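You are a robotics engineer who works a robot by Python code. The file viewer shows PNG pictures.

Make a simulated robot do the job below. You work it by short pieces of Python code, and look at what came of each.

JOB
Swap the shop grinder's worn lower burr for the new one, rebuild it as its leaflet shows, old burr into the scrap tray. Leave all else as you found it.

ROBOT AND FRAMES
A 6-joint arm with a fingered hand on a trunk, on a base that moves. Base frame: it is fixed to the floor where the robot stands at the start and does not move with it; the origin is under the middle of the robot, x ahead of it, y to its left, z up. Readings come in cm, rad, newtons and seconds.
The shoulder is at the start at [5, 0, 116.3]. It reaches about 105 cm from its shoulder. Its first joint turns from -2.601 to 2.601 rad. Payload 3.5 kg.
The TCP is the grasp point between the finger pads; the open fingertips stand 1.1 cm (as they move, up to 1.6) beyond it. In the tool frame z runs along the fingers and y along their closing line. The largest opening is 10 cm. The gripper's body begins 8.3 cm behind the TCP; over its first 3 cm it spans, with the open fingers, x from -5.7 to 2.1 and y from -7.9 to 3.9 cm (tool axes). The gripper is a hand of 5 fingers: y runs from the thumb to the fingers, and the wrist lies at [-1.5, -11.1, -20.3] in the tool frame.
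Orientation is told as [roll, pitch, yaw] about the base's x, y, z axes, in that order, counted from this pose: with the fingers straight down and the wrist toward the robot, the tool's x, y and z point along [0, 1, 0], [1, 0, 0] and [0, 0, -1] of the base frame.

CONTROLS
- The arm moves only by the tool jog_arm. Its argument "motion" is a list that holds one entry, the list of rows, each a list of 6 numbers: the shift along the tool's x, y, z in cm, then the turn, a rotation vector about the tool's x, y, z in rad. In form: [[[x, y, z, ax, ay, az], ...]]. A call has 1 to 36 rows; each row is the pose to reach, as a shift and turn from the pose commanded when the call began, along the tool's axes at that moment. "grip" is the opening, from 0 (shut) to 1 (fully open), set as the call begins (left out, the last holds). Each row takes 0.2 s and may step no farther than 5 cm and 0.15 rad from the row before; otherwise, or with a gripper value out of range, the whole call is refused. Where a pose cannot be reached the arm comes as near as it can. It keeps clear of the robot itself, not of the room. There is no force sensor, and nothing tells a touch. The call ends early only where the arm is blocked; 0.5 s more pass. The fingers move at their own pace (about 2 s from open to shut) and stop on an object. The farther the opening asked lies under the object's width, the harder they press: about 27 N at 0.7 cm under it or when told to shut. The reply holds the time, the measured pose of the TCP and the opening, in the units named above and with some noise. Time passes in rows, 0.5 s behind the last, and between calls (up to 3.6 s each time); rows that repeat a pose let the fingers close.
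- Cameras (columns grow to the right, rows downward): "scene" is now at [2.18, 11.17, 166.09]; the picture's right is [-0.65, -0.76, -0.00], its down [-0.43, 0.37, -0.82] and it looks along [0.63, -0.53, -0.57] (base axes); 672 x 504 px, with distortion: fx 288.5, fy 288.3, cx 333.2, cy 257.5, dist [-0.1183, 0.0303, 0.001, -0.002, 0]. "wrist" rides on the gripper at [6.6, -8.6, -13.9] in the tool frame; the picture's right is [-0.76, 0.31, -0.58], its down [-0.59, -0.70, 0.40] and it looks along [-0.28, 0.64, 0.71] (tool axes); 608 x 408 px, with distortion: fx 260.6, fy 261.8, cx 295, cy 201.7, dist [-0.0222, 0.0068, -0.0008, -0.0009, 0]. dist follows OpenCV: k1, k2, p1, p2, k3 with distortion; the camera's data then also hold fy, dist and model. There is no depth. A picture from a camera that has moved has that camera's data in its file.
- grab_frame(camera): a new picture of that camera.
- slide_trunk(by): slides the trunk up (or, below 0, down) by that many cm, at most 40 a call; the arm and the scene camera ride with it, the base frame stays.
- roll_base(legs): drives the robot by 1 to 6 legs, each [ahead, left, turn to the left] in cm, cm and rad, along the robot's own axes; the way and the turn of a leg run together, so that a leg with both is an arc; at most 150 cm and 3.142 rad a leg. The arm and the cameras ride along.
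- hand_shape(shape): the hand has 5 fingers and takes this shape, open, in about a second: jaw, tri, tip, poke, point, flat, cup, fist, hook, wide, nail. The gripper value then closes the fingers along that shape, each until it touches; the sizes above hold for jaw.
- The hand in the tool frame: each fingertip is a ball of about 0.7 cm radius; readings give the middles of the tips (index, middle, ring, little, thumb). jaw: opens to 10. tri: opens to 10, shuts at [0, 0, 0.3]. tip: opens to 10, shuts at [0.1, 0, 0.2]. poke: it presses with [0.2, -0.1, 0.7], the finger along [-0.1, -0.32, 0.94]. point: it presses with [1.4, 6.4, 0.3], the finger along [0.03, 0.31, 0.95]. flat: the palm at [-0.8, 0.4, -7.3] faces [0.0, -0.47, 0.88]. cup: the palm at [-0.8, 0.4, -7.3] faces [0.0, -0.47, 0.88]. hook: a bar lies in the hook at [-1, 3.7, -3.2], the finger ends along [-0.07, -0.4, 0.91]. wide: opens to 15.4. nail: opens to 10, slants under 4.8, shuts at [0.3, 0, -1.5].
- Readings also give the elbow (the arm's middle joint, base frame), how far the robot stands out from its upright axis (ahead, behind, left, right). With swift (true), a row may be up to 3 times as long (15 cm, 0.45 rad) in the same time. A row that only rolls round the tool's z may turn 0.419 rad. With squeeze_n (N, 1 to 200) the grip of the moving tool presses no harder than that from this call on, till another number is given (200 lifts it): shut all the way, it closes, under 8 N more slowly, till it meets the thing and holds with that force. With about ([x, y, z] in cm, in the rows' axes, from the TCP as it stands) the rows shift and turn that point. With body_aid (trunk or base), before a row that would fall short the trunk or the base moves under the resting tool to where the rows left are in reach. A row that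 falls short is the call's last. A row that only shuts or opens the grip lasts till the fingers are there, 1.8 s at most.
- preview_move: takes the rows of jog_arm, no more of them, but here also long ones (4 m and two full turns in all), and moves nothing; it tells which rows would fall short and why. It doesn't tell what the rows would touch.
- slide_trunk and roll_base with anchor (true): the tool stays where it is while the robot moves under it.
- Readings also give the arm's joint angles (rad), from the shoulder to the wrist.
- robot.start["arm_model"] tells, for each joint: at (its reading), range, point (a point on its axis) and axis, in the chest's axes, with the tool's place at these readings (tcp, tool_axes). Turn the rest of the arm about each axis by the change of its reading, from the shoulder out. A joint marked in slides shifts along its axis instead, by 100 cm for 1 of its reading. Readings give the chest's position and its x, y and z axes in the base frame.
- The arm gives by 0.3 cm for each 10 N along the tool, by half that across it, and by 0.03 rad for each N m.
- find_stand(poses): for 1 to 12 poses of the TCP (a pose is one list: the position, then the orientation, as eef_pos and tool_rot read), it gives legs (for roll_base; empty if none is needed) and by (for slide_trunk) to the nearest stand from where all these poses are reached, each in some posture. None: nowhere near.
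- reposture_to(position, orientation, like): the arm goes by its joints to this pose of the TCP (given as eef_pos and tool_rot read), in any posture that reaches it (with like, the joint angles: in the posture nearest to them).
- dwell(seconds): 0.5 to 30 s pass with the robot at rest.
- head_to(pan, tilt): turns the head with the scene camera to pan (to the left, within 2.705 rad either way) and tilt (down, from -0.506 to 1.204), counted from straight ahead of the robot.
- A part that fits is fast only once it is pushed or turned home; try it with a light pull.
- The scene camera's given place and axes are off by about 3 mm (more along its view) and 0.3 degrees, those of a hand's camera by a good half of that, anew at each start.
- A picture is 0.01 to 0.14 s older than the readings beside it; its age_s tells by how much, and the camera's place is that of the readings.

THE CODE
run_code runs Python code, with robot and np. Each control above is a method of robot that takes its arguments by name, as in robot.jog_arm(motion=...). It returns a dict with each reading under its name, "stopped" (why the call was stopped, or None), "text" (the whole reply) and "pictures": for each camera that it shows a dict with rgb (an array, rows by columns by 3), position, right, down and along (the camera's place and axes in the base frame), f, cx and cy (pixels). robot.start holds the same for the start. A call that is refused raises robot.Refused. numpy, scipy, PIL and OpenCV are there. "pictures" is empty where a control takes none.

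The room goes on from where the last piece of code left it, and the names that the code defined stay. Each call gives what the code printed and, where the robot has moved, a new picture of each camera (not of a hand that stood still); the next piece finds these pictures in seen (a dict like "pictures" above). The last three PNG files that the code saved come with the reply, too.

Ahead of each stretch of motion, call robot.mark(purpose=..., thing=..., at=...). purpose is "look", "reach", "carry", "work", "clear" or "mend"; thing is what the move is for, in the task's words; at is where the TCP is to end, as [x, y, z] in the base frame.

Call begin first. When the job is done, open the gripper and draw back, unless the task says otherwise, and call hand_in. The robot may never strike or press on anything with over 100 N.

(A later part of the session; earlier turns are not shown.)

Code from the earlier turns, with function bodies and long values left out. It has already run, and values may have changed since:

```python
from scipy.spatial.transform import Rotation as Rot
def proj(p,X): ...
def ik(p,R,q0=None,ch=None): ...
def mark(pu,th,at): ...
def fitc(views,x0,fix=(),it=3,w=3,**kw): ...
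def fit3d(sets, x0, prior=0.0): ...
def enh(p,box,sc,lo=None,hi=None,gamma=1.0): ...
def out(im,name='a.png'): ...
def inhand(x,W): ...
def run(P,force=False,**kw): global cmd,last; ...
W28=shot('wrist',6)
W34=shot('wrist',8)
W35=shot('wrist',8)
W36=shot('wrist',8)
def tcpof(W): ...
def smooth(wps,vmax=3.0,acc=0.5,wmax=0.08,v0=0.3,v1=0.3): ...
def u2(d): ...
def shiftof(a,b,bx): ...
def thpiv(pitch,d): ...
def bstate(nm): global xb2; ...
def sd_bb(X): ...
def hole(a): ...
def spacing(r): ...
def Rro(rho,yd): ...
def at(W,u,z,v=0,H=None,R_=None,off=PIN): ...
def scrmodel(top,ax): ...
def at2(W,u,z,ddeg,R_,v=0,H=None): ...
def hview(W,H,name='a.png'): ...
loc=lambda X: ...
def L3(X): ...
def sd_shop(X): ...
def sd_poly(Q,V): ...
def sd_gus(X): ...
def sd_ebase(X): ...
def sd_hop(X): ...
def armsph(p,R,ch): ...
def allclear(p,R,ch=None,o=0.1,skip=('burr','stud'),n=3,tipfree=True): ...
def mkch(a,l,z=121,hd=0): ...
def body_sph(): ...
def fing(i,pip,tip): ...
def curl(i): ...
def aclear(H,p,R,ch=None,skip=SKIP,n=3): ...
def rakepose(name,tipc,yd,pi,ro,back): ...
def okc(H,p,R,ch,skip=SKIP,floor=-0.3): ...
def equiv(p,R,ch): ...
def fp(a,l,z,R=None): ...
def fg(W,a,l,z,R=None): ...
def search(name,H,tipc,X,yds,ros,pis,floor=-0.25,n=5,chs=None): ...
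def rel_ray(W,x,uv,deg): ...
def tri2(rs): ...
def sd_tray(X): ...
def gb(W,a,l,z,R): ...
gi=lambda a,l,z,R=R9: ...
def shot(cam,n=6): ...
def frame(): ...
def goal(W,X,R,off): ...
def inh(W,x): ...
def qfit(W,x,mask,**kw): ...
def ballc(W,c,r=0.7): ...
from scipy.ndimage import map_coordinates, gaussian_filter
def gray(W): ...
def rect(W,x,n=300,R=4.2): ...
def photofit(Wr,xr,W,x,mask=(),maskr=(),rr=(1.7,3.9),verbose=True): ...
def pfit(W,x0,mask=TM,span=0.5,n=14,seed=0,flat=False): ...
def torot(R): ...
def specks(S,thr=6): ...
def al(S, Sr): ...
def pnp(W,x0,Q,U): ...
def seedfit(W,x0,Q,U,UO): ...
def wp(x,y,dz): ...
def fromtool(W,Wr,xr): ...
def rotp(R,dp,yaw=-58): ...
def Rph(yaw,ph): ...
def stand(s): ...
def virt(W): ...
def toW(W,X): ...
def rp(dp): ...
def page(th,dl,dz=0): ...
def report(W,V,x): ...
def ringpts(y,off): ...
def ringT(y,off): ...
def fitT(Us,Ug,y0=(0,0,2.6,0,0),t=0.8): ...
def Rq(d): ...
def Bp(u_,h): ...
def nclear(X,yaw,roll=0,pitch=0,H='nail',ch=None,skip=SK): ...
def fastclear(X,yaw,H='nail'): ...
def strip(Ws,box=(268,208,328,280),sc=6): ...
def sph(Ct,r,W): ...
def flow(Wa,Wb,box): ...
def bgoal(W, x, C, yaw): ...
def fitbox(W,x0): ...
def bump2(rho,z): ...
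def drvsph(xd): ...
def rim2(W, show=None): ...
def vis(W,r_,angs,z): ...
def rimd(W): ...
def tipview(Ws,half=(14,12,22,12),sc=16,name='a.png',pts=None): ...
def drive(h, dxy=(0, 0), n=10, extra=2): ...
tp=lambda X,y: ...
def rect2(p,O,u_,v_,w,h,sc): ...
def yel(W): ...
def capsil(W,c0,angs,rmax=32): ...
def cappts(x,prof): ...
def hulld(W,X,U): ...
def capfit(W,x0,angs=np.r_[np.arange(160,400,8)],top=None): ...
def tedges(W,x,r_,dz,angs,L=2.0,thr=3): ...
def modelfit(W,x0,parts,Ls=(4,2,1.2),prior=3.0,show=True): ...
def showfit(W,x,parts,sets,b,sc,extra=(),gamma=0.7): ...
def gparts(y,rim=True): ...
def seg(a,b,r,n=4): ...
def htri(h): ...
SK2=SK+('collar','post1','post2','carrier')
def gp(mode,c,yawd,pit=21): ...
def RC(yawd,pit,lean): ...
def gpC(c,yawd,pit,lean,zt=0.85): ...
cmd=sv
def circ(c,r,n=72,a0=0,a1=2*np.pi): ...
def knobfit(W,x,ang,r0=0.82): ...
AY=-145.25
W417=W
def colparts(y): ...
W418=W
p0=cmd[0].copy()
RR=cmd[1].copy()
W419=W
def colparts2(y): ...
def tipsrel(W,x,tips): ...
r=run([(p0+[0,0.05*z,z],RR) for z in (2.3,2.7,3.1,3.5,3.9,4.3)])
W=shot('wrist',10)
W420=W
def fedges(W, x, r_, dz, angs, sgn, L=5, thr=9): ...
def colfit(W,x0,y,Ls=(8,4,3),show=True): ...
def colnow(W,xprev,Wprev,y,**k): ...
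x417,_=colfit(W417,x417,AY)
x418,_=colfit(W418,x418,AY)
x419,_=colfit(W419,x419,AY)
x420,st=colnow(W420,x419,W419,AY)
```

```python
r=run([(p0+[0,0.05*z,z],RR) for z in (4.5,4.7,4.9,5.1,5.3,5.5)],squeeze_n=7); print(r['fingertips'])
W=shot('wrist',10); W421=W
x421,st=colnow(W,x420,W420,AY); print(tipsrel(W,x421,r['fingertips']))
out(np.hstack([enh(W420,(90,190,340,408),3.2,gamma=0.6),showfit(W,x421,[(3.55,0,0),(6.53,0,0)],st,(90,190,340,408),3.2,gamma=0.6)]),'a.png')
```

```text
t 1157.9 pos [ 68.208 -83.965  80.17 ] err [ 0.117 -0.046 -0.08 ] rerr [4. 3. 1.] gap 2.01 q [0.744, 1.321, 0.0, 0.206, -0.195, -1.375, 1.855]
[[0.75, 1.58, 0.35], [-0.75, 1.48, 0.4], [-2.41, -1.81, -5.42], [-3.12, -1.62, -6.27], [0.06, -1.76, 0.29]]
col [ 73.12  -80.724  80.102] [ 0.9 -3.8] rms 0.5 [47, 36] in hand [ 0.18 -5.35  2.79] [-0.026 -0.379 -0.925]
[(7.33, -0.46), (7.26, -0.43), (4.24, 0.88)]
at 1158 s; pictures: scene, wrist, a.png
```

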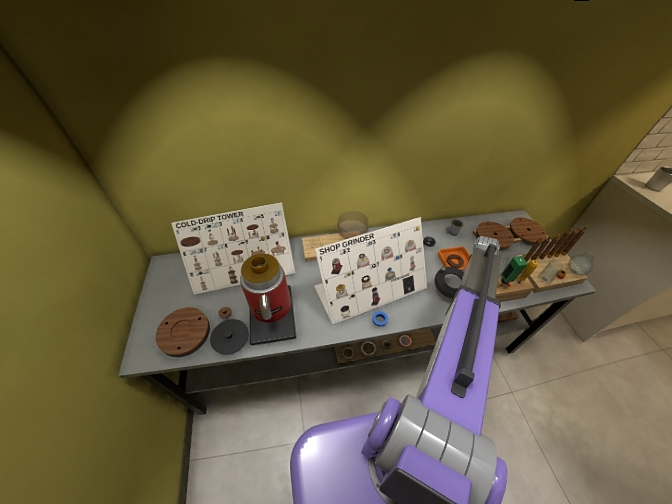

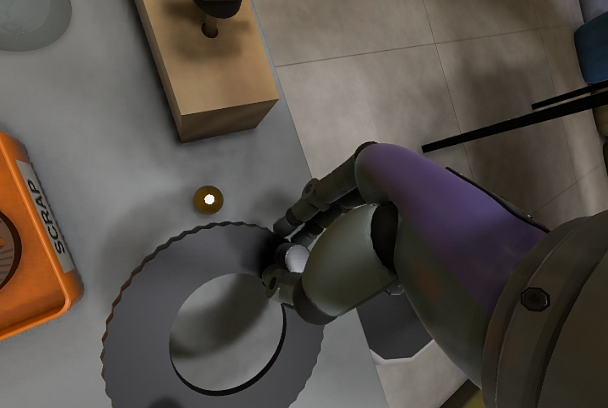

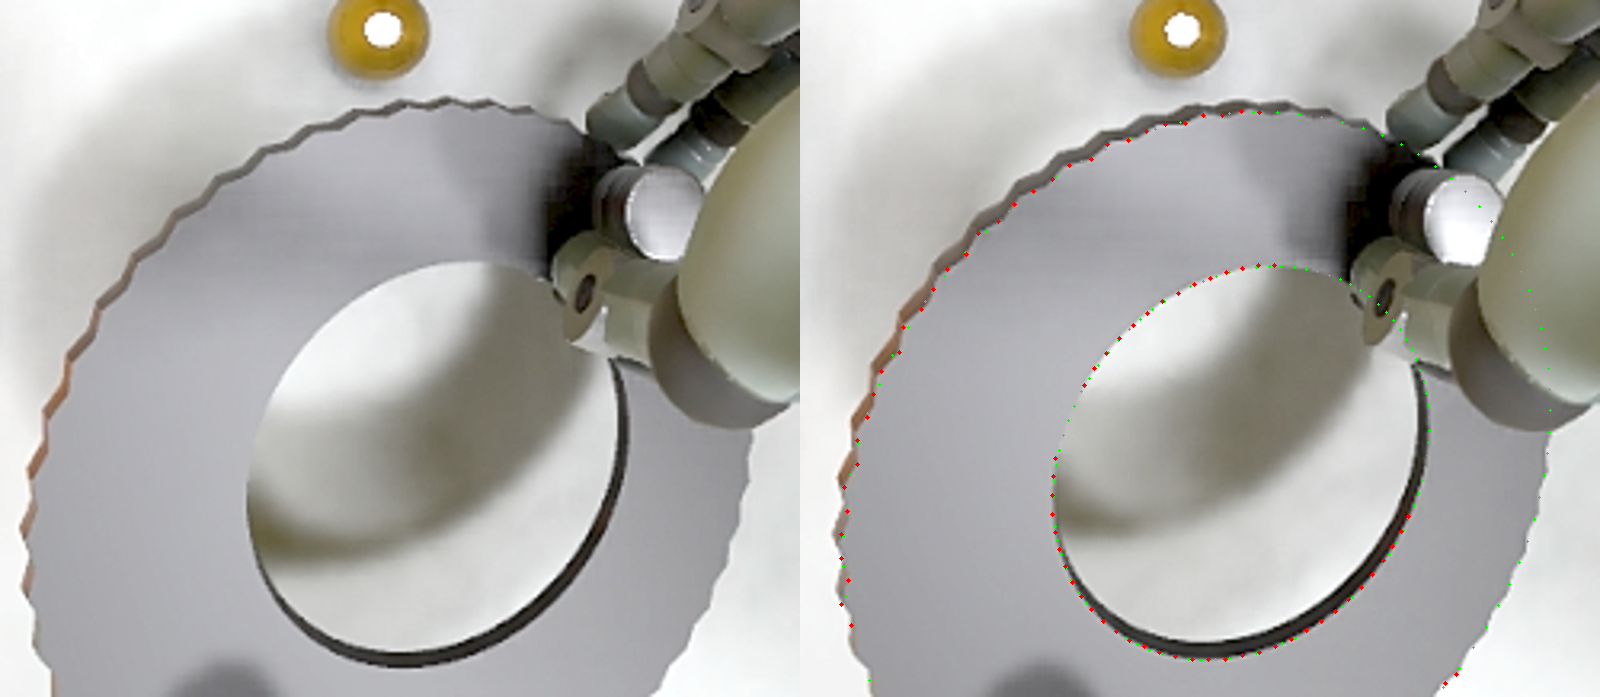

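```python
def lev(R,ax):
    a=R@ax; v=np.cross(a,[0,0,1]); return Rot.from_rotvec(v/(np.linalg.norm(v)+1e-12)*np.arcsin(np.linalg.norm(v))).as_matrix()@R
oc,axc=inhand(x421,W421)
def cpose(c,y):
    R=lev(Rph(y,26),axc); return (np.array(c,float)-R@oc,R)
e1=np.cross(axc,[1,0,0]); e1/=np.linalg.norm(e1); e2=np.cross(axc,e1); a_=np.linspace(0,2*np.pi,30,endpoint=False)
ringp=lambda r_,dz,rr:np.c_[oc+r_*(np.outer(np.cos(a_),e1)+np.outer(np.sin(a_),e2))+dz*axc,0*a_+rr]
HK=np.r_[htri(1.7),ringp(6.3,-2.3,0.4),ringp(6.3,-0.3,0.4)]
P=smooth([cpose((72.6,-80.2,87),-143),cpose((72,-76,96),-137),cpose((73,-64,102.5),-126),cpose((76,-45,104.8),-110),cpose((78.2,-25,105),-96),cpose((78.5,-13,104.6),-90),cpose((78.5,-10,103.4),-90)],vmax=3.4,acc=0.3,wmax=0.06,v0=0.4,v1=0.3)
q=None; print(len(P))
for i,(p,R) in enumerate(P):
    q,bad=ik(p,R,q)
    if i%3==0 or bad or i==len(P)-1: print(i,p.round(1),q.round(2),bad,aclear(HK,p,R,skip=SK2,n=2))
```

```text
35
0 [ 68.1 -83.9  80.8] [ 0.74  1.33  0.    0.2  -0.2  -1.38  1.85] [] [(3.8, 'shop', [-2.0, -10.0, 7.0]), (3.9, 'ball0', [4.0, 0.0, 3.0])]
3 [ 67.9 -83.9  84.1] [ 0.74  1.37  0.    0.2  -0.22 -1.44  1.83] [] [(5.1, 'shop', [-1.0, -10.0, 7.0]), (6.9, 'ball0', [4.0, 0.0, 3.0])]
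6 [ 67.6 -83.3  89.9] [ 0.72  1.46  0.    0.19 -0.25 -1.54  1.78] [] [(7.3, 'shop', [0.0, -10.0, 7.0]), (7.9, 'drv', [1.0, 2.0, -9.0])]
9 [ 67.5 -79.4  97.2] [ 0.68  1.57  0.    0.15 -0.25 -1.63  1.71] [] [(9.4, 'shop', [3.0, -10.0, 7.0]), (11.8, 'gus', [0.0, -10.0, 7.0])]
12 [ 68.9 -71.2 102.3] [ 0.56  1.65  0.    0.12 -0.25 -1.71  1.67] [] [(9.5, 'shop', [4.0, -9.0, 7.0]), (9.7, 'gus', [4.0, -9.0, 7.0])]
15 [ 71.  -61.7 104.4] [ 0.4   1.69  0.    0.09 -0.25 -1.75  1.67] [] [(7.4, 'shop', [5.0, -8.0, 6.0]), (10.5, 'gus', [7.0, -5.0, 5.0])]
18 [ 73.4 -52.2 105.3] [ 0.22  1.71  0.    0.09 -0.25 -1.77  1.69] [] [(4.8, 'shop', [6.0, -7.0, 6.0]), (10.0, 'gus', [0.0, -10.0, 7.0])]
21 [ 75.5 -42.5 105.5] [ 0.05  1.71  0.    0.09 -0.25 -1.79  1.74] [] [(3.7, 'shop', [5.0, -8.0, 6.0]), (9.7, 'gus', [7.0, -5.0, 5.0])]
24 [ 77.2 -32.8 105.6] [-0.12  1.71  0.    0.11 -0.25 -1.8   1.79] [] [(3.8, 'shop', [5.0, -1.0, 3.0]), (7.9, 'rim', [-1.0, -10.0, 7.0])]
27 [ 78.  -24.7 105.5] [-0.25  1.7   0.    0.13 -0.24 -1.8   1.84] [] [(5.0, 'shop', [3.0, 1.0, 3.0]), (6.6, 'rim', [-4.0, -8.0, 7.0])]
30 [ 78.3 -19.2 105.2] [-0.33  1.7   0.    0.15 -0.24 -1.8   1.88] [] [(6.3, 'rim', [-6.0, -6.0, 6.0]), (8.9, 'shop', [1.0, 2.0, 0.0])]
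33 [ 78.3 -16.4 104.2] [-0.37  1.68  0.    0.16 -0.23 -1.8   1.92] [] [(5.3, 'rim', [-6.0, -5.0, 5.0]), (8.3, 'body', [-2.0, 1.0, 3.0])]
34 [ 78.3 -16.  104. ] [-0.38  1.67  0.    0.16 -0.23 -1.79  1.93] [] [(5.1, 'rim', [-6.0, -5.0, 5.0]), (8.1, 'body', [-2.0, 1.0, 3.0])]
at 1158 s; pictures: none, as the robot has not moved
```

```python
r=run(P); print(r['fingertips'])
W=shot('wrist',10); W422=W
out(enh(W,(80,170,380,408),4,gamma=0.6),'a.png')
x422,st=colnow(W,x421,W421,-90); print(tipsrel(W,x422,r['fingertips']))
out(showfit(W,x422,[(3.55,0,0),(6.53,0,0)],st,(80,170,380,408),4,[circ([78.45,-10,99.1],2.18)],gamma=0.6),'a.png')
```

```text
t 1166.0 pos [ 78.509 -15.968 103.86 ] err [ 0.176  0.043 -0.097] rerr [ 3. -2. -0.] gap 2.08 q [-0.375, 1.676, 0.0, 0.161, -0.232, -1.791, 1.923]
[[0.96, 1.57, 0.26], [-0.92, 1.65, 0.39], [-2.32, -1.87, -5.55], [-3.12, -1.62, -6.27], [-0.01, -1.72, 0.2]]
col [ 78.721 -10.087 103.464] [1.  1.2] rms 0.71 [48, 31] in hand [ 0.37 -5.29  2.87] [-0.003 -0.367 -0.93 ]
[(7.33, -0.17), (7.45, -0.32), (4.29, 1.09)]
at 1166 s; pictures: scene, wrist, a.png
```

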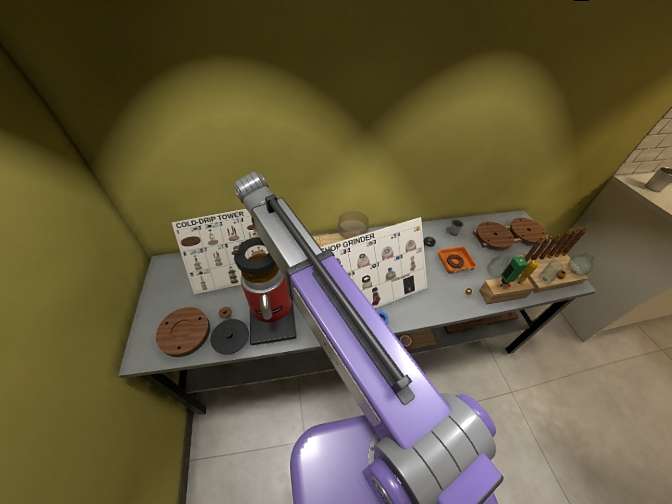

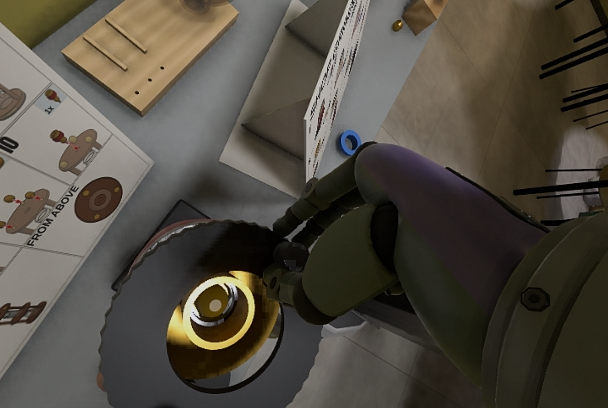

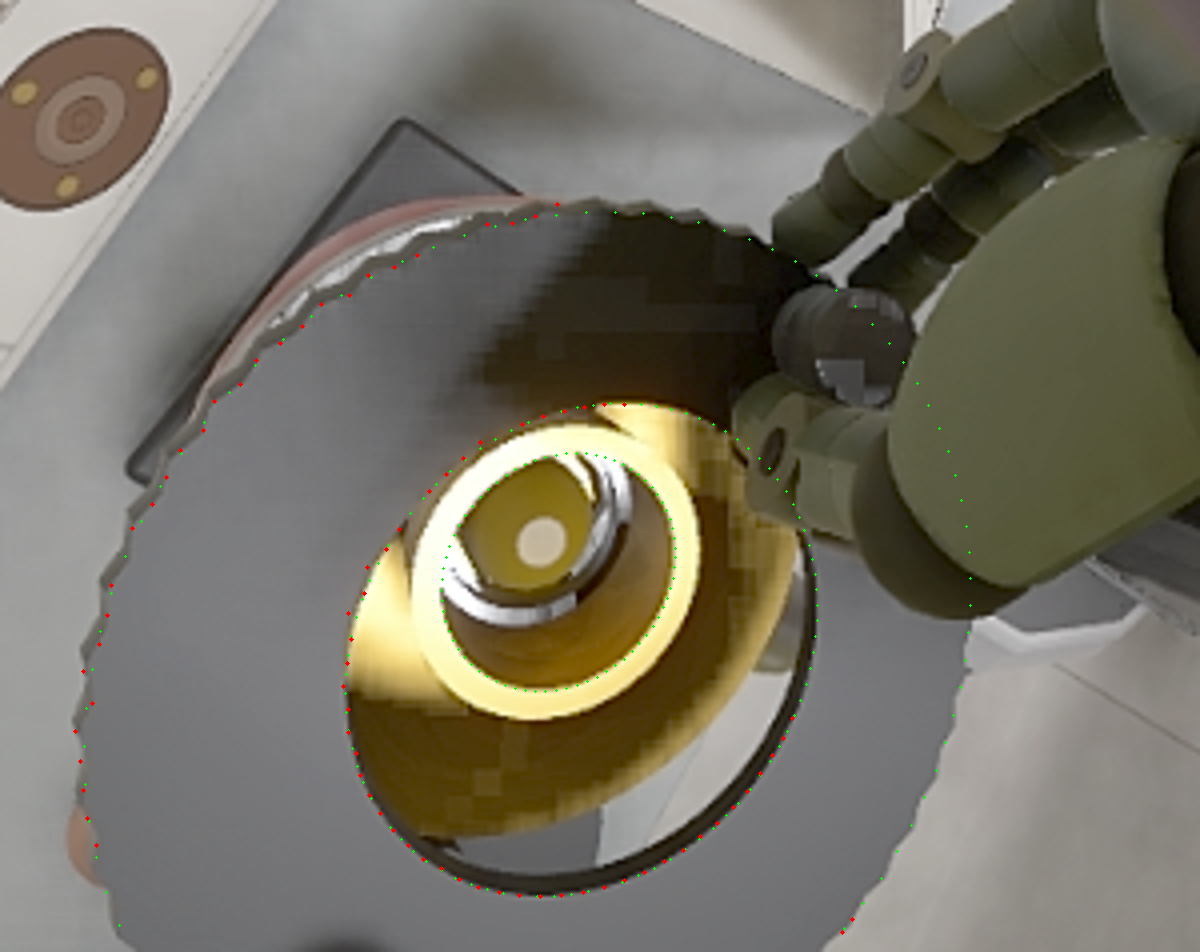

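```python
nk=fitc([(W,)],[78.45,-10,99.1,2.18],fix=(3,),w=3); no=fitc([(W,)],[*nk[0][:3],2.7],fix=(2,),w=2); print(nk,no)
oc,axc=inhand(x422,W422)
Rn=lev(tcpof(W422)[1],axc)
tgt=nk[0][:3]+[0,0.03,0]
pg,Rg=goal(W422,tgt+[0,0,-0.1],Rn,oc); print(pg-cmd[0])
r=run(smooth([(pg+[0,0,2.2],Rg),(pg,Rg)],vmax=1.3,acc=0.35,v0=0.4,v1=0.3)); print(r['fingertips'])
W=shot('wrist',8); W423=W
x423,st=colnow(W,x422,W422,-90); print(tipsrel(W,x423,r['fingertips']))
nk=fitc([(W,)],[*tgt,2.18],fix=(3,),w=4); print(nk,'collar-neck',x423[:3]-nk[0][:3])
out(showfit(W,x423,[(3.55,0,0),(6.53,0,0)],st,(80,170,380,408),4,[circ(nk[0],2.18)],gamma=0.6),'a.png')
```

```text
(array([78.455, -9.996, 99.064,  2.18 ]), 0.25, [55]) (array([ 78.446, -10.004,  99.064,   2.69 ]), 0.23, [59])
[-0.28   0.133 -4.4  ]
t 1167.5 pos [ 78.115 -15.73   99.5  ] err [ 0.062  0.148 -0.057] rerr [-0.  7.  0.] gap 2.0 q [-0.387, 1.607, 0.0, 0.154, -0.251, -1.723, 1.953]
[[0.96, 1.57, 0.26], [-0.92, 1.65, 0.39], [-2.32, -1.87, -5.55], [-3.12, -1.62, -6.27], [0.03, -1.69, 0.26]]
col [78.581 -9.92  98.93 ] [-0.2  0.9] rms 0.7 [44, 33] in hand [ 0.43 -5.31  2.82] [ 0.004 -0.366 -0.93 ]
[(7.33, -0.22), (7.46, -0.37), (4.29, 0.98)]
(array([78.594, -9.975, 98.929,  2.18 ]), 0.27, [58]) collar-neck [-0.013  0.055  0.002]
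at 1168 s; pictures: scene, wrist, a.png
```

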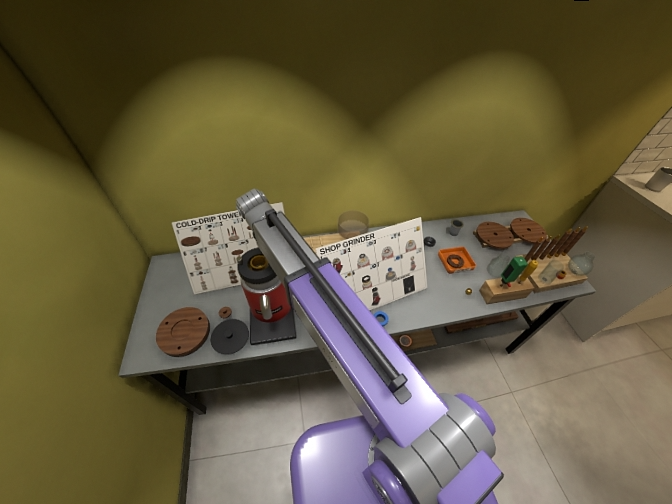

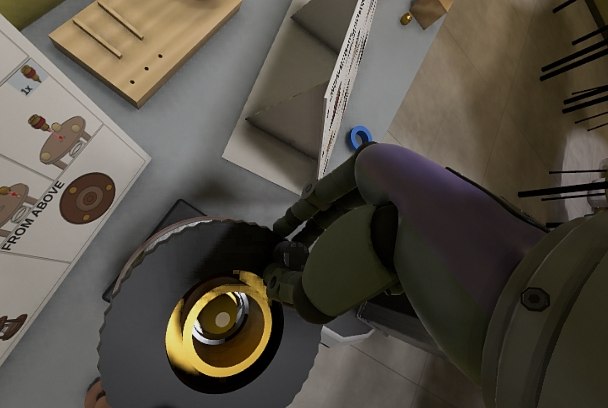

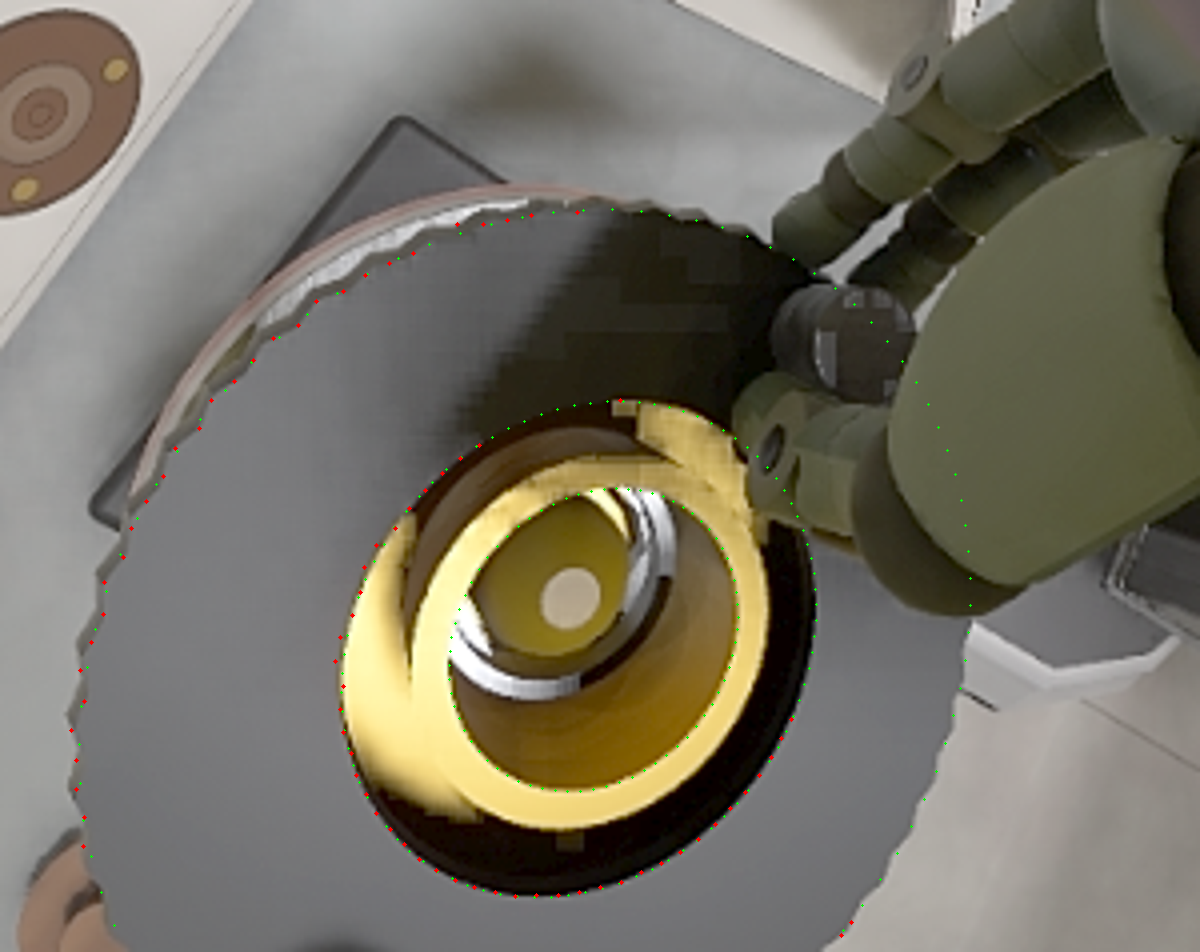

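```python
pp=cmd[0]+[0.01,0,0]; RR=cmd[1].copy()
r=run([(pp-[0,0,z],RR) for z in (0.2,0.45,0.7,0.95,1.2,1.4,1.6)]); print(r['fingertips'])
W=shot('wrist',8); W424=W
x424,st=colnow(W,x423,W423,-90); print(tipsrel(W,x424,r['fingertips']))
nk=fitc([(W,)],[*nk[0][:3],2.18],fix=(3,),w=4); print(nk,'collar-neck',x424[:3]-nk[0][:3])
out(showfit(W,x424,[(3.55,0,0),(6.53,0,0)],st,(80,170,380,408),4,[circ(nk[0],2.18)],gamma=0.6),'a.png')
```

```text
t 1169.3 pos [ 77.996 -15.891  98.01 ] err [-0.067 -0.013  0.053] rerr [-0.  5.  2.] gap 2.01 q [-0.387, 1.583, 0.0, 0.154, -0.25, -1.698, 1.958]
[[0.82, 1.57, 0.27], [-0.86, 1.52, 0.31], [-2.32, -1.87, -5.55], [-3.12, -1.62, -6.27], [-0.05, -1.79, 0.31]]
col [78.575 -9.845 97.425] [-0.2  0.7] rms 0.71 [45, 31] in hand [ 0.51 -5.41  2.81] [ 0.004 -0.367 -0.93 ]
[(7.4, -0.27), (7.46, -0.3), (4.29, 0.92)]
(array([78.548, -9.945, 98.9  ,  2.18 ]), 0.3, [59]) collar-neck [ 0.026  0.1   -1.474]
at 1169 s; pictures: scene, wrist, a.png
```

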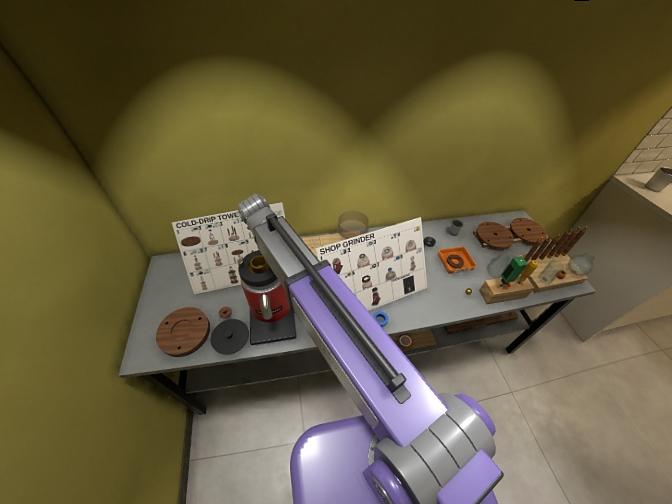

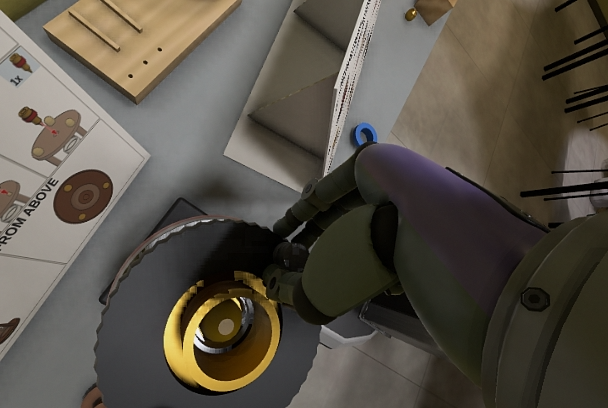

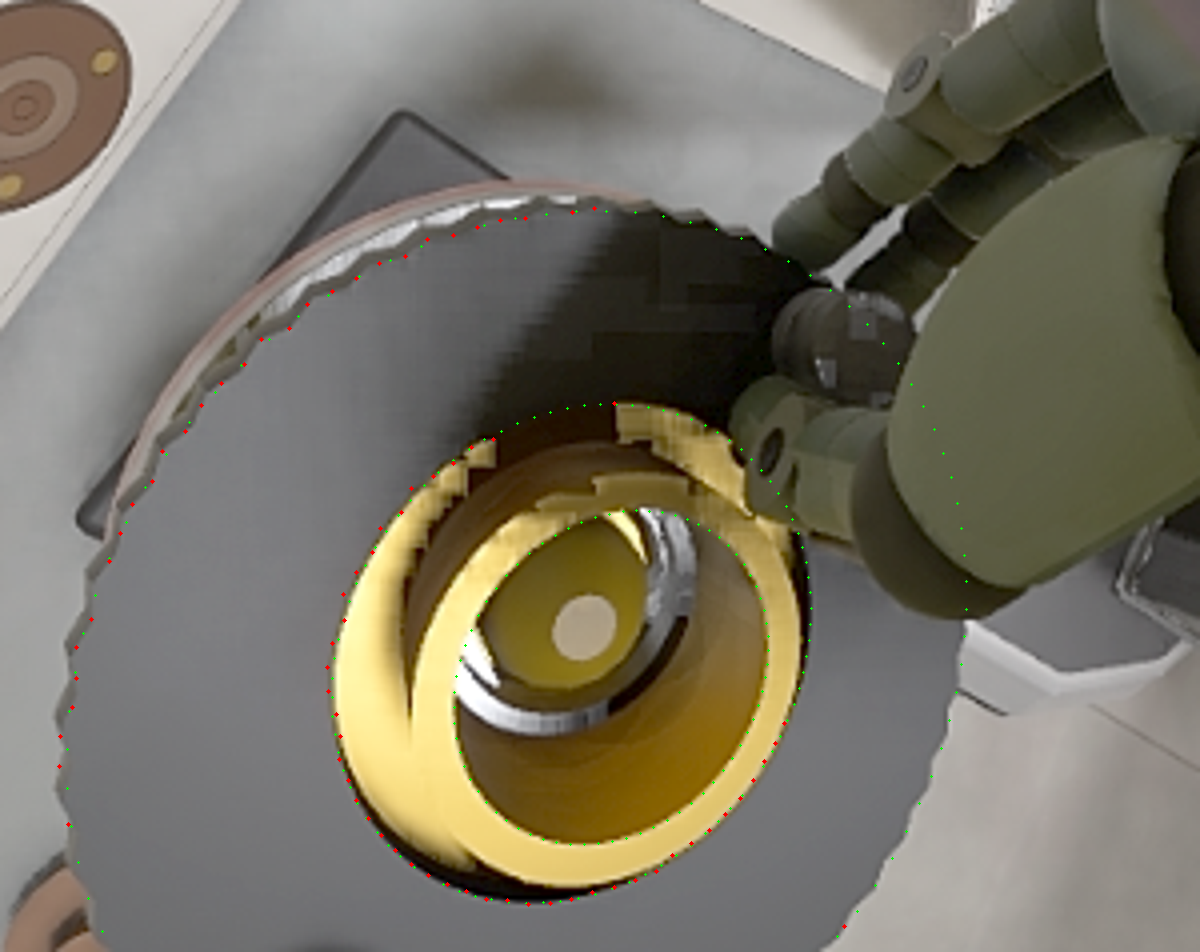

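```python
pt,Rt=tcpof(W424); cen=x424[:3]-(pt-cmd[0]); p0=cmd[0].copy(); RR=cmd[1].copy(); print(cen)
P=[]
for i,a in enumerate(np.radians([2,6,12,19,26,33,40,45,48])):
    Z=Rot.from_rotvec([0,0,-a]).as_matrix(); P.append((cen+Z@(p0-cen)-[0,0,min(0.2,0.1*(i+1))+0.6*a/6.283],Z@RR))
print(ik(*P[-1]),aclear(htri(1.7),*P[-1],skip=SK2+('rim',)))
mark('work','collar',P[-1][0])
r=run(P); print(r['fingertips'])
W=shot('wrist',8); W425=W
x425,st=colnow(W,x424,W424,-138); print(tipsrel(W,x425,r['fingertips']))
nk=fitc([(W,)],[*nk[0][:3],2.18],fix=(3,),w=4); print(nk,'collar-neck',x425[:3]-nk[0][:3])
out(showfit(W,x425,[(3.55,0,0),(6.53,0,0)],st,(80,170,380,408),4,[circ(nk[0],2.18)],gamma=0.6),'a.png')
```

```text
[78.57  -9.821 97.302]
(array([-0.431,  1.578,  0.   ,  0.147, -0.072, -1.842,  2.849]), []) [(3.3, 'body', [1.0, 2.0, 0.0]), (5.2, 'spout', [-1.0, 2.0, 0.0]), (14.0, 'shop', [1.0, 3.0, -3.0])]
t 1171.4 pos [ 73.73  -13.462  97.88 ] err [0.    0.035 0.203] rerr [-1.  1. -2.] gap 1.88 q [-0.433, 1.581, 0.0, 0.147, -0.073, -1.848, 2.848]
[[0.8, 1.53, 0.37], [-0.85, 1.41, 0.44], [-2.32, -1.87, -5.55], [-3.12, -1.62, -6.27], [-0.05, -1.79, 0.31]]
col [78.64  -9.852 97.582] [-1.3  0.4] rms 0.73 [50, 32] in hand [ 0.59 -5.52  2.59] [-0.017 -0.381 -0.924]
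[(7.34, -0.72), (7.34, -0.71), (4.33, 0.62)]
(array([78.683, -9.9  , 98.989,  2.18 ]), 0.21, [59]) collar-neck [-0.043  0.048 -1.408]
at 1171 s; pictures: scene, wrist, a.png
```

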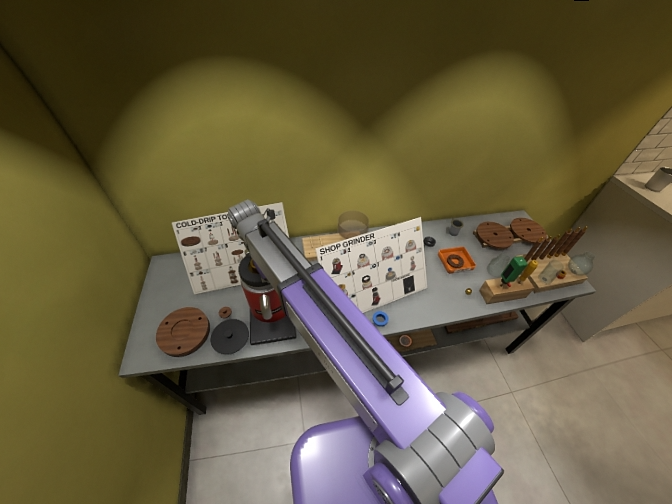

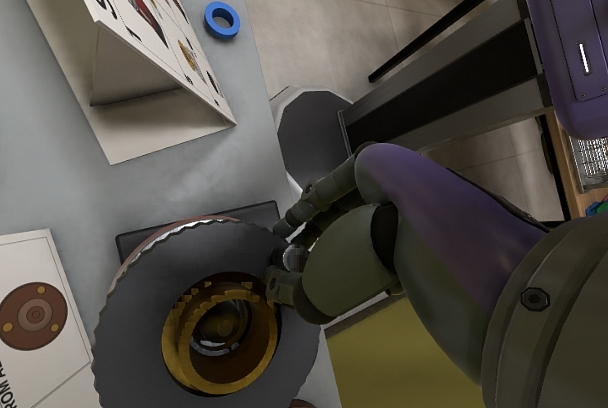

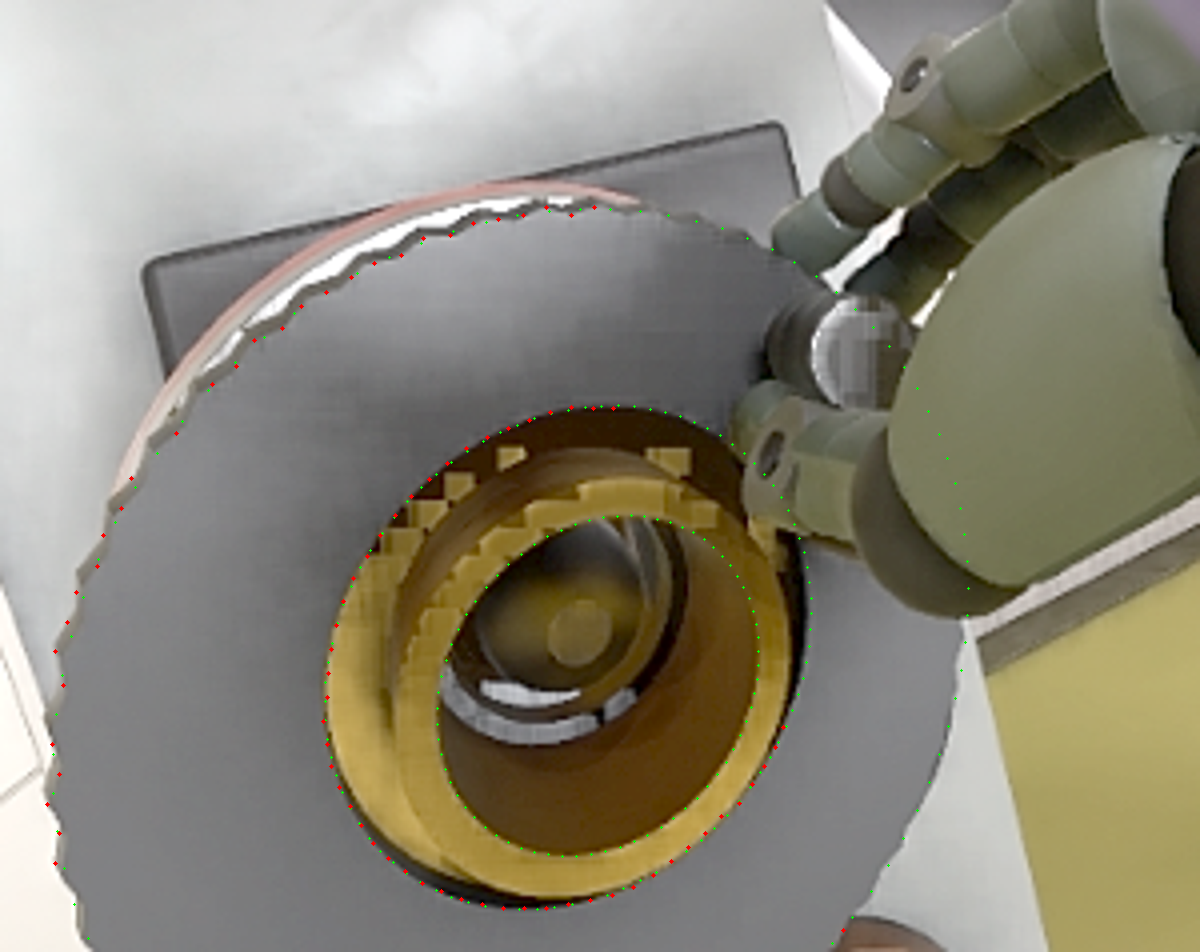

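```python
pt,Rt=tcpof(W425); print(x425[:3]-(pt-cmd[0]))
CEN=np.array([78.55,-9.88]); ZT=97.35
def crankpose(phi,yawd,z,rad=5.55,pit=0):
    R=Rph(yawd,pit); return (np.array([*(CEN+rad*u2(phi)[:2]),z])-R@[0,0.1,0],R)
p0=cmd[0].copy(); RR=cmd[1].copy(); c3=np.r_[CEN,0]
def rotp(a,dz):
    Z=Rot.from_rotvec([0,0,np.radians(a)]).as_matrix(); return (c3+Z@(p0-c3)+[0,0,dz],Z@RR)
Pa=[rotp(0,0.15),rotp(0,0.3),rotp(1,0.6),rotp(5,1.1),rotp(12,1.6),rotp(20,2.0),rotp(28,2.2)]
sv=cmd; cmd=list(Pa[-1])
Pb=smooth([crankpose(-102,-98,ZT+2.3,pit=12),crankpose(-101,-88,ZT+2.05,pit=0)],vmax=1.0,wmax=0.12,v0=0.8,v1=0.8)
cmd=sv; q=None
for p,R in Pa+Pb:
    q,bad=ik(p,R,q); print(p.round(1),q.round(2),bad)
mark('reach','collar knob',Pb[-1][0])
r=run(Pa,grip=0.3,squeeze_n=10); print(r['fingertips'])
W=shot('wrist',8); W426=W
x426,st=colfit(W,x425,-110)
nk=fitc([(W,)],[*nk[0][:3],2.18],fix=(3,),w=4); print(nk,'collar-neck',x426[:3]-nk[0][:3])
out(showfit(W,x426,[(3.55,0,0),(6.53,0,0)],st,(80,170,380,408),4,[circ(nk[0],2.18)],gamma=0.6),'a.png')
```

```text
[78.644 -9.86  97.27 ]
[ 73.7 -13.5  97.8] [-0.43  1.58  0.    0.15 -0.07 -1.84  2.85] []
[ 73.7 -13.5  98. ] [-0.43  1.58  0.    0.15 -0.07 -1.85  2.85] []
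[ 73.8 -13.6  98.3] [-0.43  1.59  0.    0.15 -0.08 -1.85  2.83] []
[ 74.1 -13.9  98.8] [-0.43  1.6   0.    0.15 -0.1  -1.85  2.75] []
[ 74.6 -14.4  99.3] [-0.42  1.6   0.    0.15 -0.13 -1.85  2.62] []
[ 75.3 -14.9  99.7] [-0.41  1.61  0.    0.15 -0.17 -1.83  2.47] []
[ 76.  -15.3  99.9] [-0.4   1.61  0.    0.15 -0.2  -1.81  2.32] []
[ 76.8 -15.3  99.8] [-0.42  1.61  0.    0.16 -0.26 -1.82  2.24] []
[ 77.3 -15.2  99.7] [-0.44  1.6   0.    0.17 -0.33 -1.83  2.16] []
[ 77.4 -15.2  99.6] [-0.46  1.59  0.    0.17 -0.41 -1.84  2.09] []
[ 77.5 -15.2  99.5] [-0.49  1.58  0.    0.18 -0.5  -1.85  2.04] []
[ 77.5 -15.2  99.4] [-0.51  1.56  0.    0.18 -0.58 -1.86  1.99] []
t 1173.8 pos [ 76.094 -15.422  99.88 ] err [ 0.102 -0.085  0.003] rerr [-4.  5.  1.] gap 2.94 q [-0.405, 1.611, 0.0, 0.148, -0.199, -1.81, 2.314]
[[0.92, 2.26, 0.39], [-0.82, 2.25, 0.37], [-2.25, -1.73, -4.06], [-3.27, -1.59, -4.91], [0.03, -2.26, 0.34]]
col [78.675 -9.922 97.623] [-1.6  0.5] rms 0.73 [50, 36] in hand [ 0.51 -4.87  4.35] [-0.01  -0.387 -0.922]
(array([78.66 , -9.988, 98.98 ,  2.18 ]), 0.23, [58]) collar-neck [ 0.016  0.065 -1.358]
at 1174 s; pictures: scene, wrist, a.png
```

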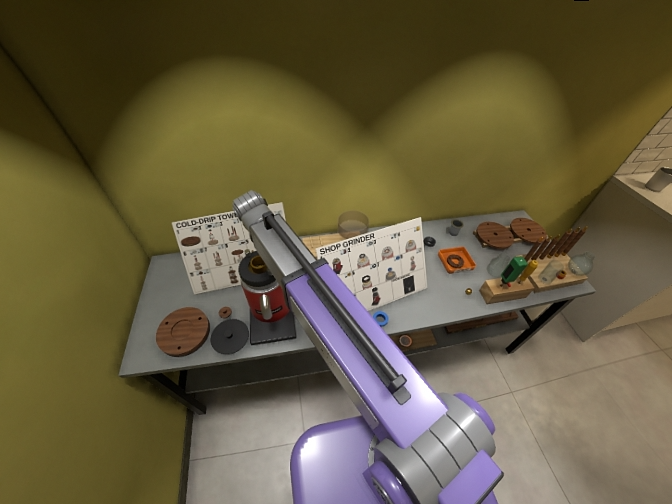

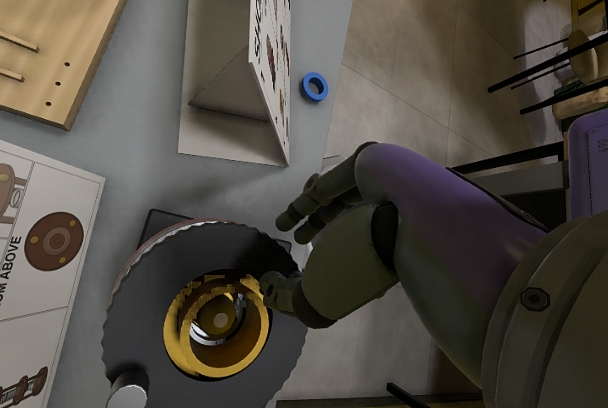

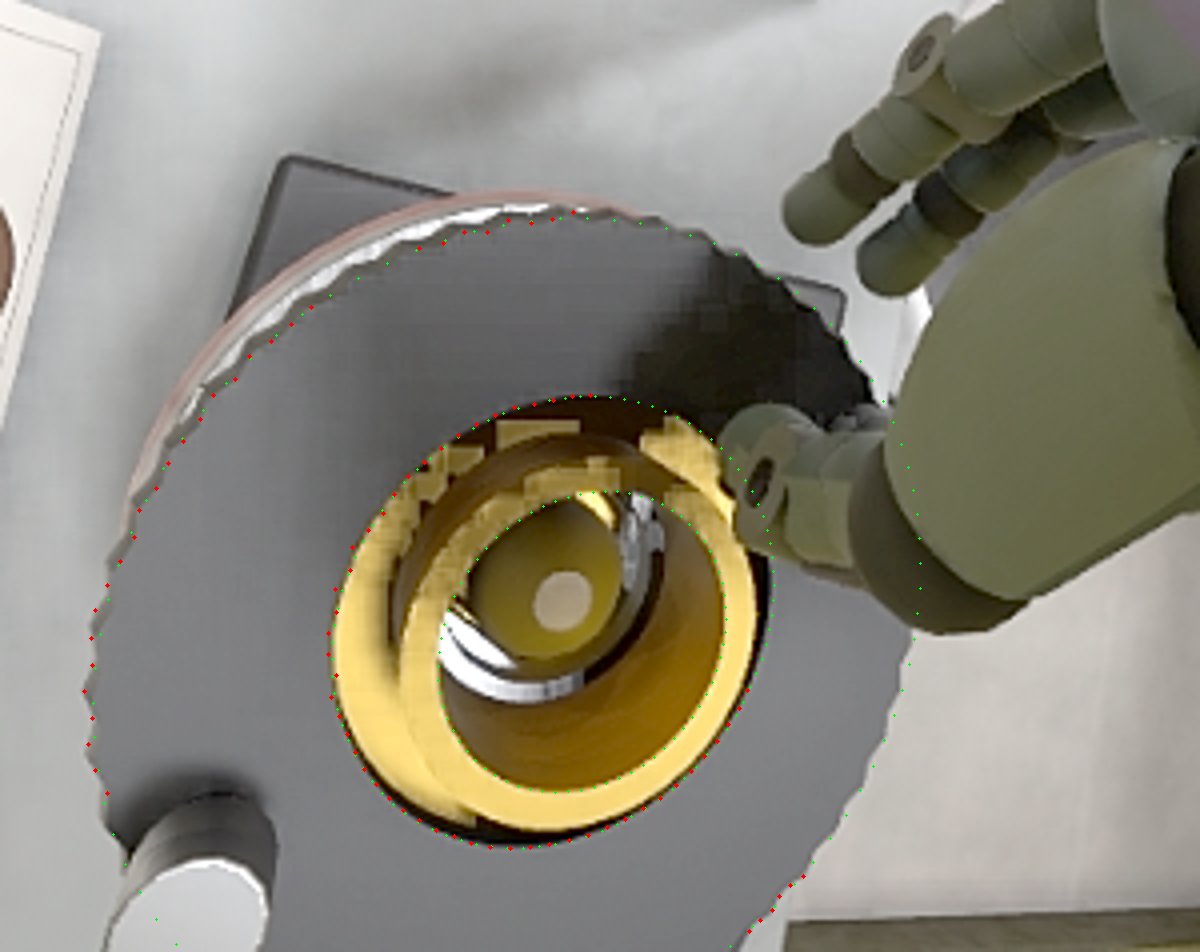

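```python
def colfit2(W,x0,ah,ao,Ls=(6,4,3),prior=1):
    x=np.array(x0,float)
    for L in Ls:
        sets=[(W,fedges(W,x,3.55,0,ah,1,L),3.55,0),(W,fedges(W,x,6.53,0,ao,-1,L),6.53,0)]
        x,m=fit3d(sets,x,prior=prior)
    nk=fitc([(W,)],[x[0],x[1],99.0,2.18],fix=(3,),w=4)
    print('col',x[:3],np.degrees(x[3:]).round(1),'rms',m,[len(s[1]) for s in sets],'neck',nk[0][:3],nk[1],'diff',x[:3]-nk[0][:3])
    return x,sets,nk[0]
ims=[]
for Wx,z,ah,ao in ((W28,96.5,np.arange(20,230,5),np.r_[np.arange(-30,30,3),np.arange(190,240,3)]),(W34,96.8,np.arange(90,330,5),np.r_[np.arange(50,130,3),np.arange(240,300,3)]),(W35,97.3,np.arange(90,330,5),np.r_[np.arange(50,130,3),np.arange(240,300,3)]),(W36,97.5,np.arange(90,330,5),np.r_[np.arange(50,130,3),np.arange(240,300,3)])):
    x,st,n_=colfit2(Wx,[78.4,-9.95,z,0,0],ah,ao)
    ims.append(showfit(Wx,x,[(3.55,0,0),(6.53,0,0)],st,(20,140,340,408),2.4,gamma=0.6))
out(np.vstack([np.hstack(ims[:2]),np.hstack(ims[2:])]),'a.png')
```

```text
col [78.389 -9.738 96.768] [ 0.5 -0.2] rms 0.61 [42, 37] neck [78.443 -9.811 98.819] 0.2 diff [-0.054  0.073 -2.051]
col [ 78.345 -10.07   97.106] [-0.1 -0.1] rms 0.71 [48, 47] neck [ 78.392 -10.043  98.893] 0.22 diff [-0.047 -0.027 -1.786]
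col [78.497 -9.999 97.562] [-0.1  0.2] rms 0.72 [48, 47] neck [78.536 -9.967 99.027] 0.28 diff [-0.039 -0.031 -1.465]
col [ 78.414 -10.003  97.479] [-0.1  0.1] rms 0.71 [48, 46] neck [ 78.434 -10.005  98.887] 0.21 diff [-0.02   0.002 -1.408]
at 1174 s; pictures: a.png
```

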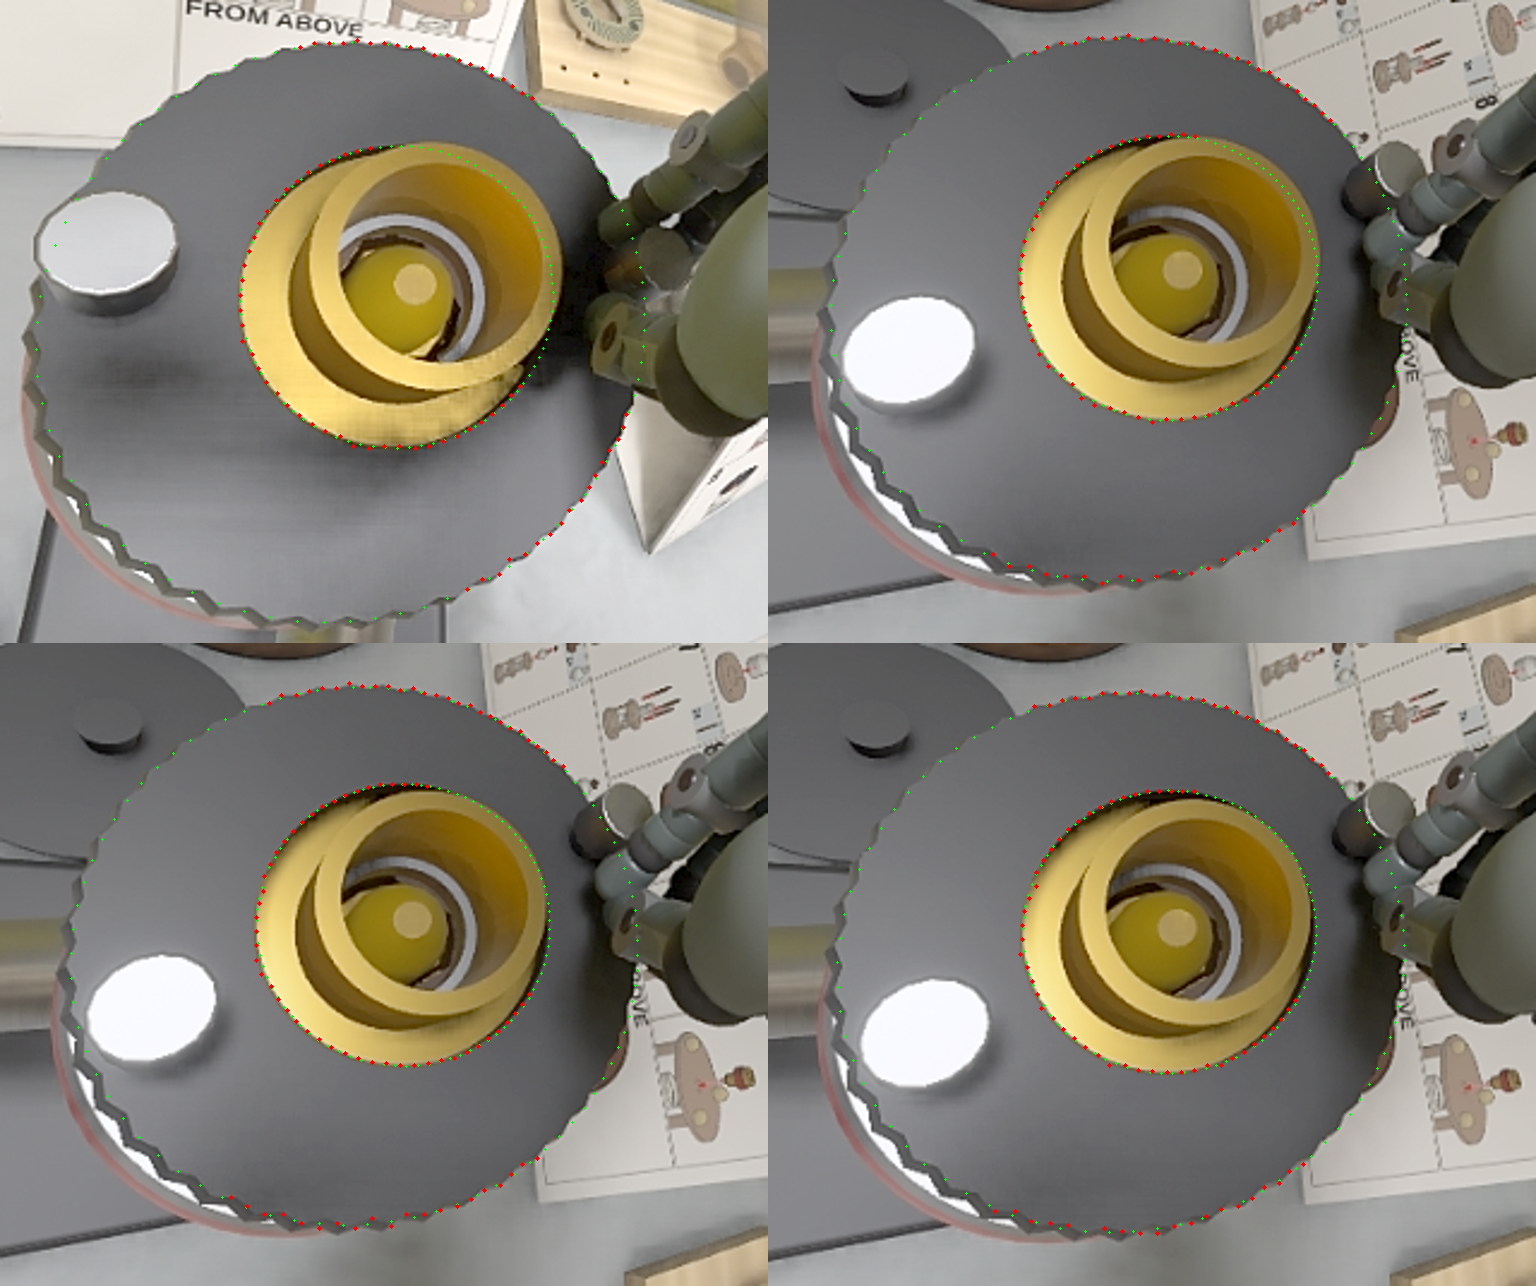

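```python
def crankpath(ph0,ph1,y0,y1,z0,z1,step=10,yfrac=1.0,ease=(True,True)):
    n=int(np.ceil(abs(ph1-ph0)/step)); w=np.ones(n+2*sum(ease))
    if ease[0]: w[:3]=[0.35,0.6,0.85]
    if ease[1]: w[-3:]=[0.85,0.6,0.35]
    s=np.cumsum(w)/w.sum()
    return [crankpose(ph0+(ph1-ph0)*t,y0+(y1-y0)*min(1,t/yfrac),z0+(z1-z0)*t) for t in s]
Pc=crankpath(-101,-461,-88,-41,ZT+2.05,ZT+1.85,step=11,yfrac=0.6,ease=(False,True))
q=None
for i,(p,R) in enumerate(Pb+Pc):
    q,bad=ik(p,R,q)
    if bad or i%6==0: print(i,p.round(1),q.round(2),bad,aclear(htri(0.7),p,R,skip=SK2+('rim','body'),n=1))
r=run(Pb,grip=0.0,squeeze_n=10); print(r['fingertips'])
mark('work','collar',Pc[-1][0])
r=run(Pc); print(r['fingertips'])
W=shot('wrist',8); W427=W
def colview(W,y,z):
    d=y-60
    x,st,n_=colfit2(W,[78.55,-9.95,z,0,0],d+np.arange(90,330,5),d+np.r_[np.arange(50,130,3),np.arange(240,300,3)])
    return x,st,n_
x427,st,n427=colview(W,-41,97.3)
out(showfit(W,x427,[(3.55,0,0),(6.53,0,0)],st,(20,140,340,408),3.6,gamma=0.6),'a.png')
```

```text
0 [ 76.8 -15.3  99.8] [-0.42  1.61  0.    0.16 -0.26 -1.82  2.24] [] [(9.1, 'spout', [-1.0, 1.0, 0.0])]
6 [ 75.6 -14.5  99.4] [-0.54  1.56  0.    0.16 -0.59 -1.83  1.94] [] [(7.9, 'spout', [0.0, -1.0, 0.0])]
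12 [73.  -9.2 99.4] [-0.65  1.56  0.    0.14 -0.62 -1.75  1.82] [] [(6.4, 'spout', [-1.0, 1.0, 0.0])]
18 [76.6 -4.6 99.3] [-0.67  1.56  0.    0.17 -0.64 -1.62  1.65] [] [(8.4, 'spout', [-1.0, 1.0, 0.0])]
24 [82.3 -5.8 99.3] [-0.59  1.56  0.    0.18 -0.63 -1.42  1.39] [] [(11.8, 'spout', [-1.0, 1.0, 0.0])]
30 [ 83.8 -11.5  99.2] [-0.51  1.56  0.    0.16 -0.62 -1.37  1.31] [] [(12.1, 'shop', [-4.0, 2.0, -5.0])]
36 [ 79.3 -15.3  99.2] [-0.49  1.56  0.    0.11 -0.62 -1.35  1.3 ] [] [(9.2, 'shop', [-3.0, 3.0, -4.0])]
t 1175.3 pos [ 77.489 -15.165  99.26 ] err [ 0.001  0.063 -0.14 ] rerr [-2.  3.  1.] gap 0.0 q [-0.515, 1.56, 0.0, 0.183, -0.583, -1.857, 1.986]
[[0.9, 0.92, 0.35], [-0.93, 0.47, 0.42], [-2.25, -1.73, -4.06], [-3.27, -1.59, -4.91], [-0.01, -0.55, 0.39]]
t 1182.9 pos [ 77.399 -15.285  99.27 ] err [-0.016 -0.023  0.07 ] rerr [-1. -1. -1.] gap 0.0 q [-0.508, 1.557, 0.0, 0.093, -0.623, -1.363, 1.314]
[[0.83, 0.29, 0.13], [-0.86, -0.57, -0.04], [-2.24, -1.81, -5.2], [-3.19, -1.71, -5.8], [0.02, 0.63, -0.12]]
col [ 78.626 -10.236  97.287] [-0.3  0.1] rms 0.63 [41, 42] neck [ 78.543 -10.29   98.936] 0.31 diff [ 0.084  0.054 -1.65 ]
at 1184 s; pictures: scene, wrist, a.png
```

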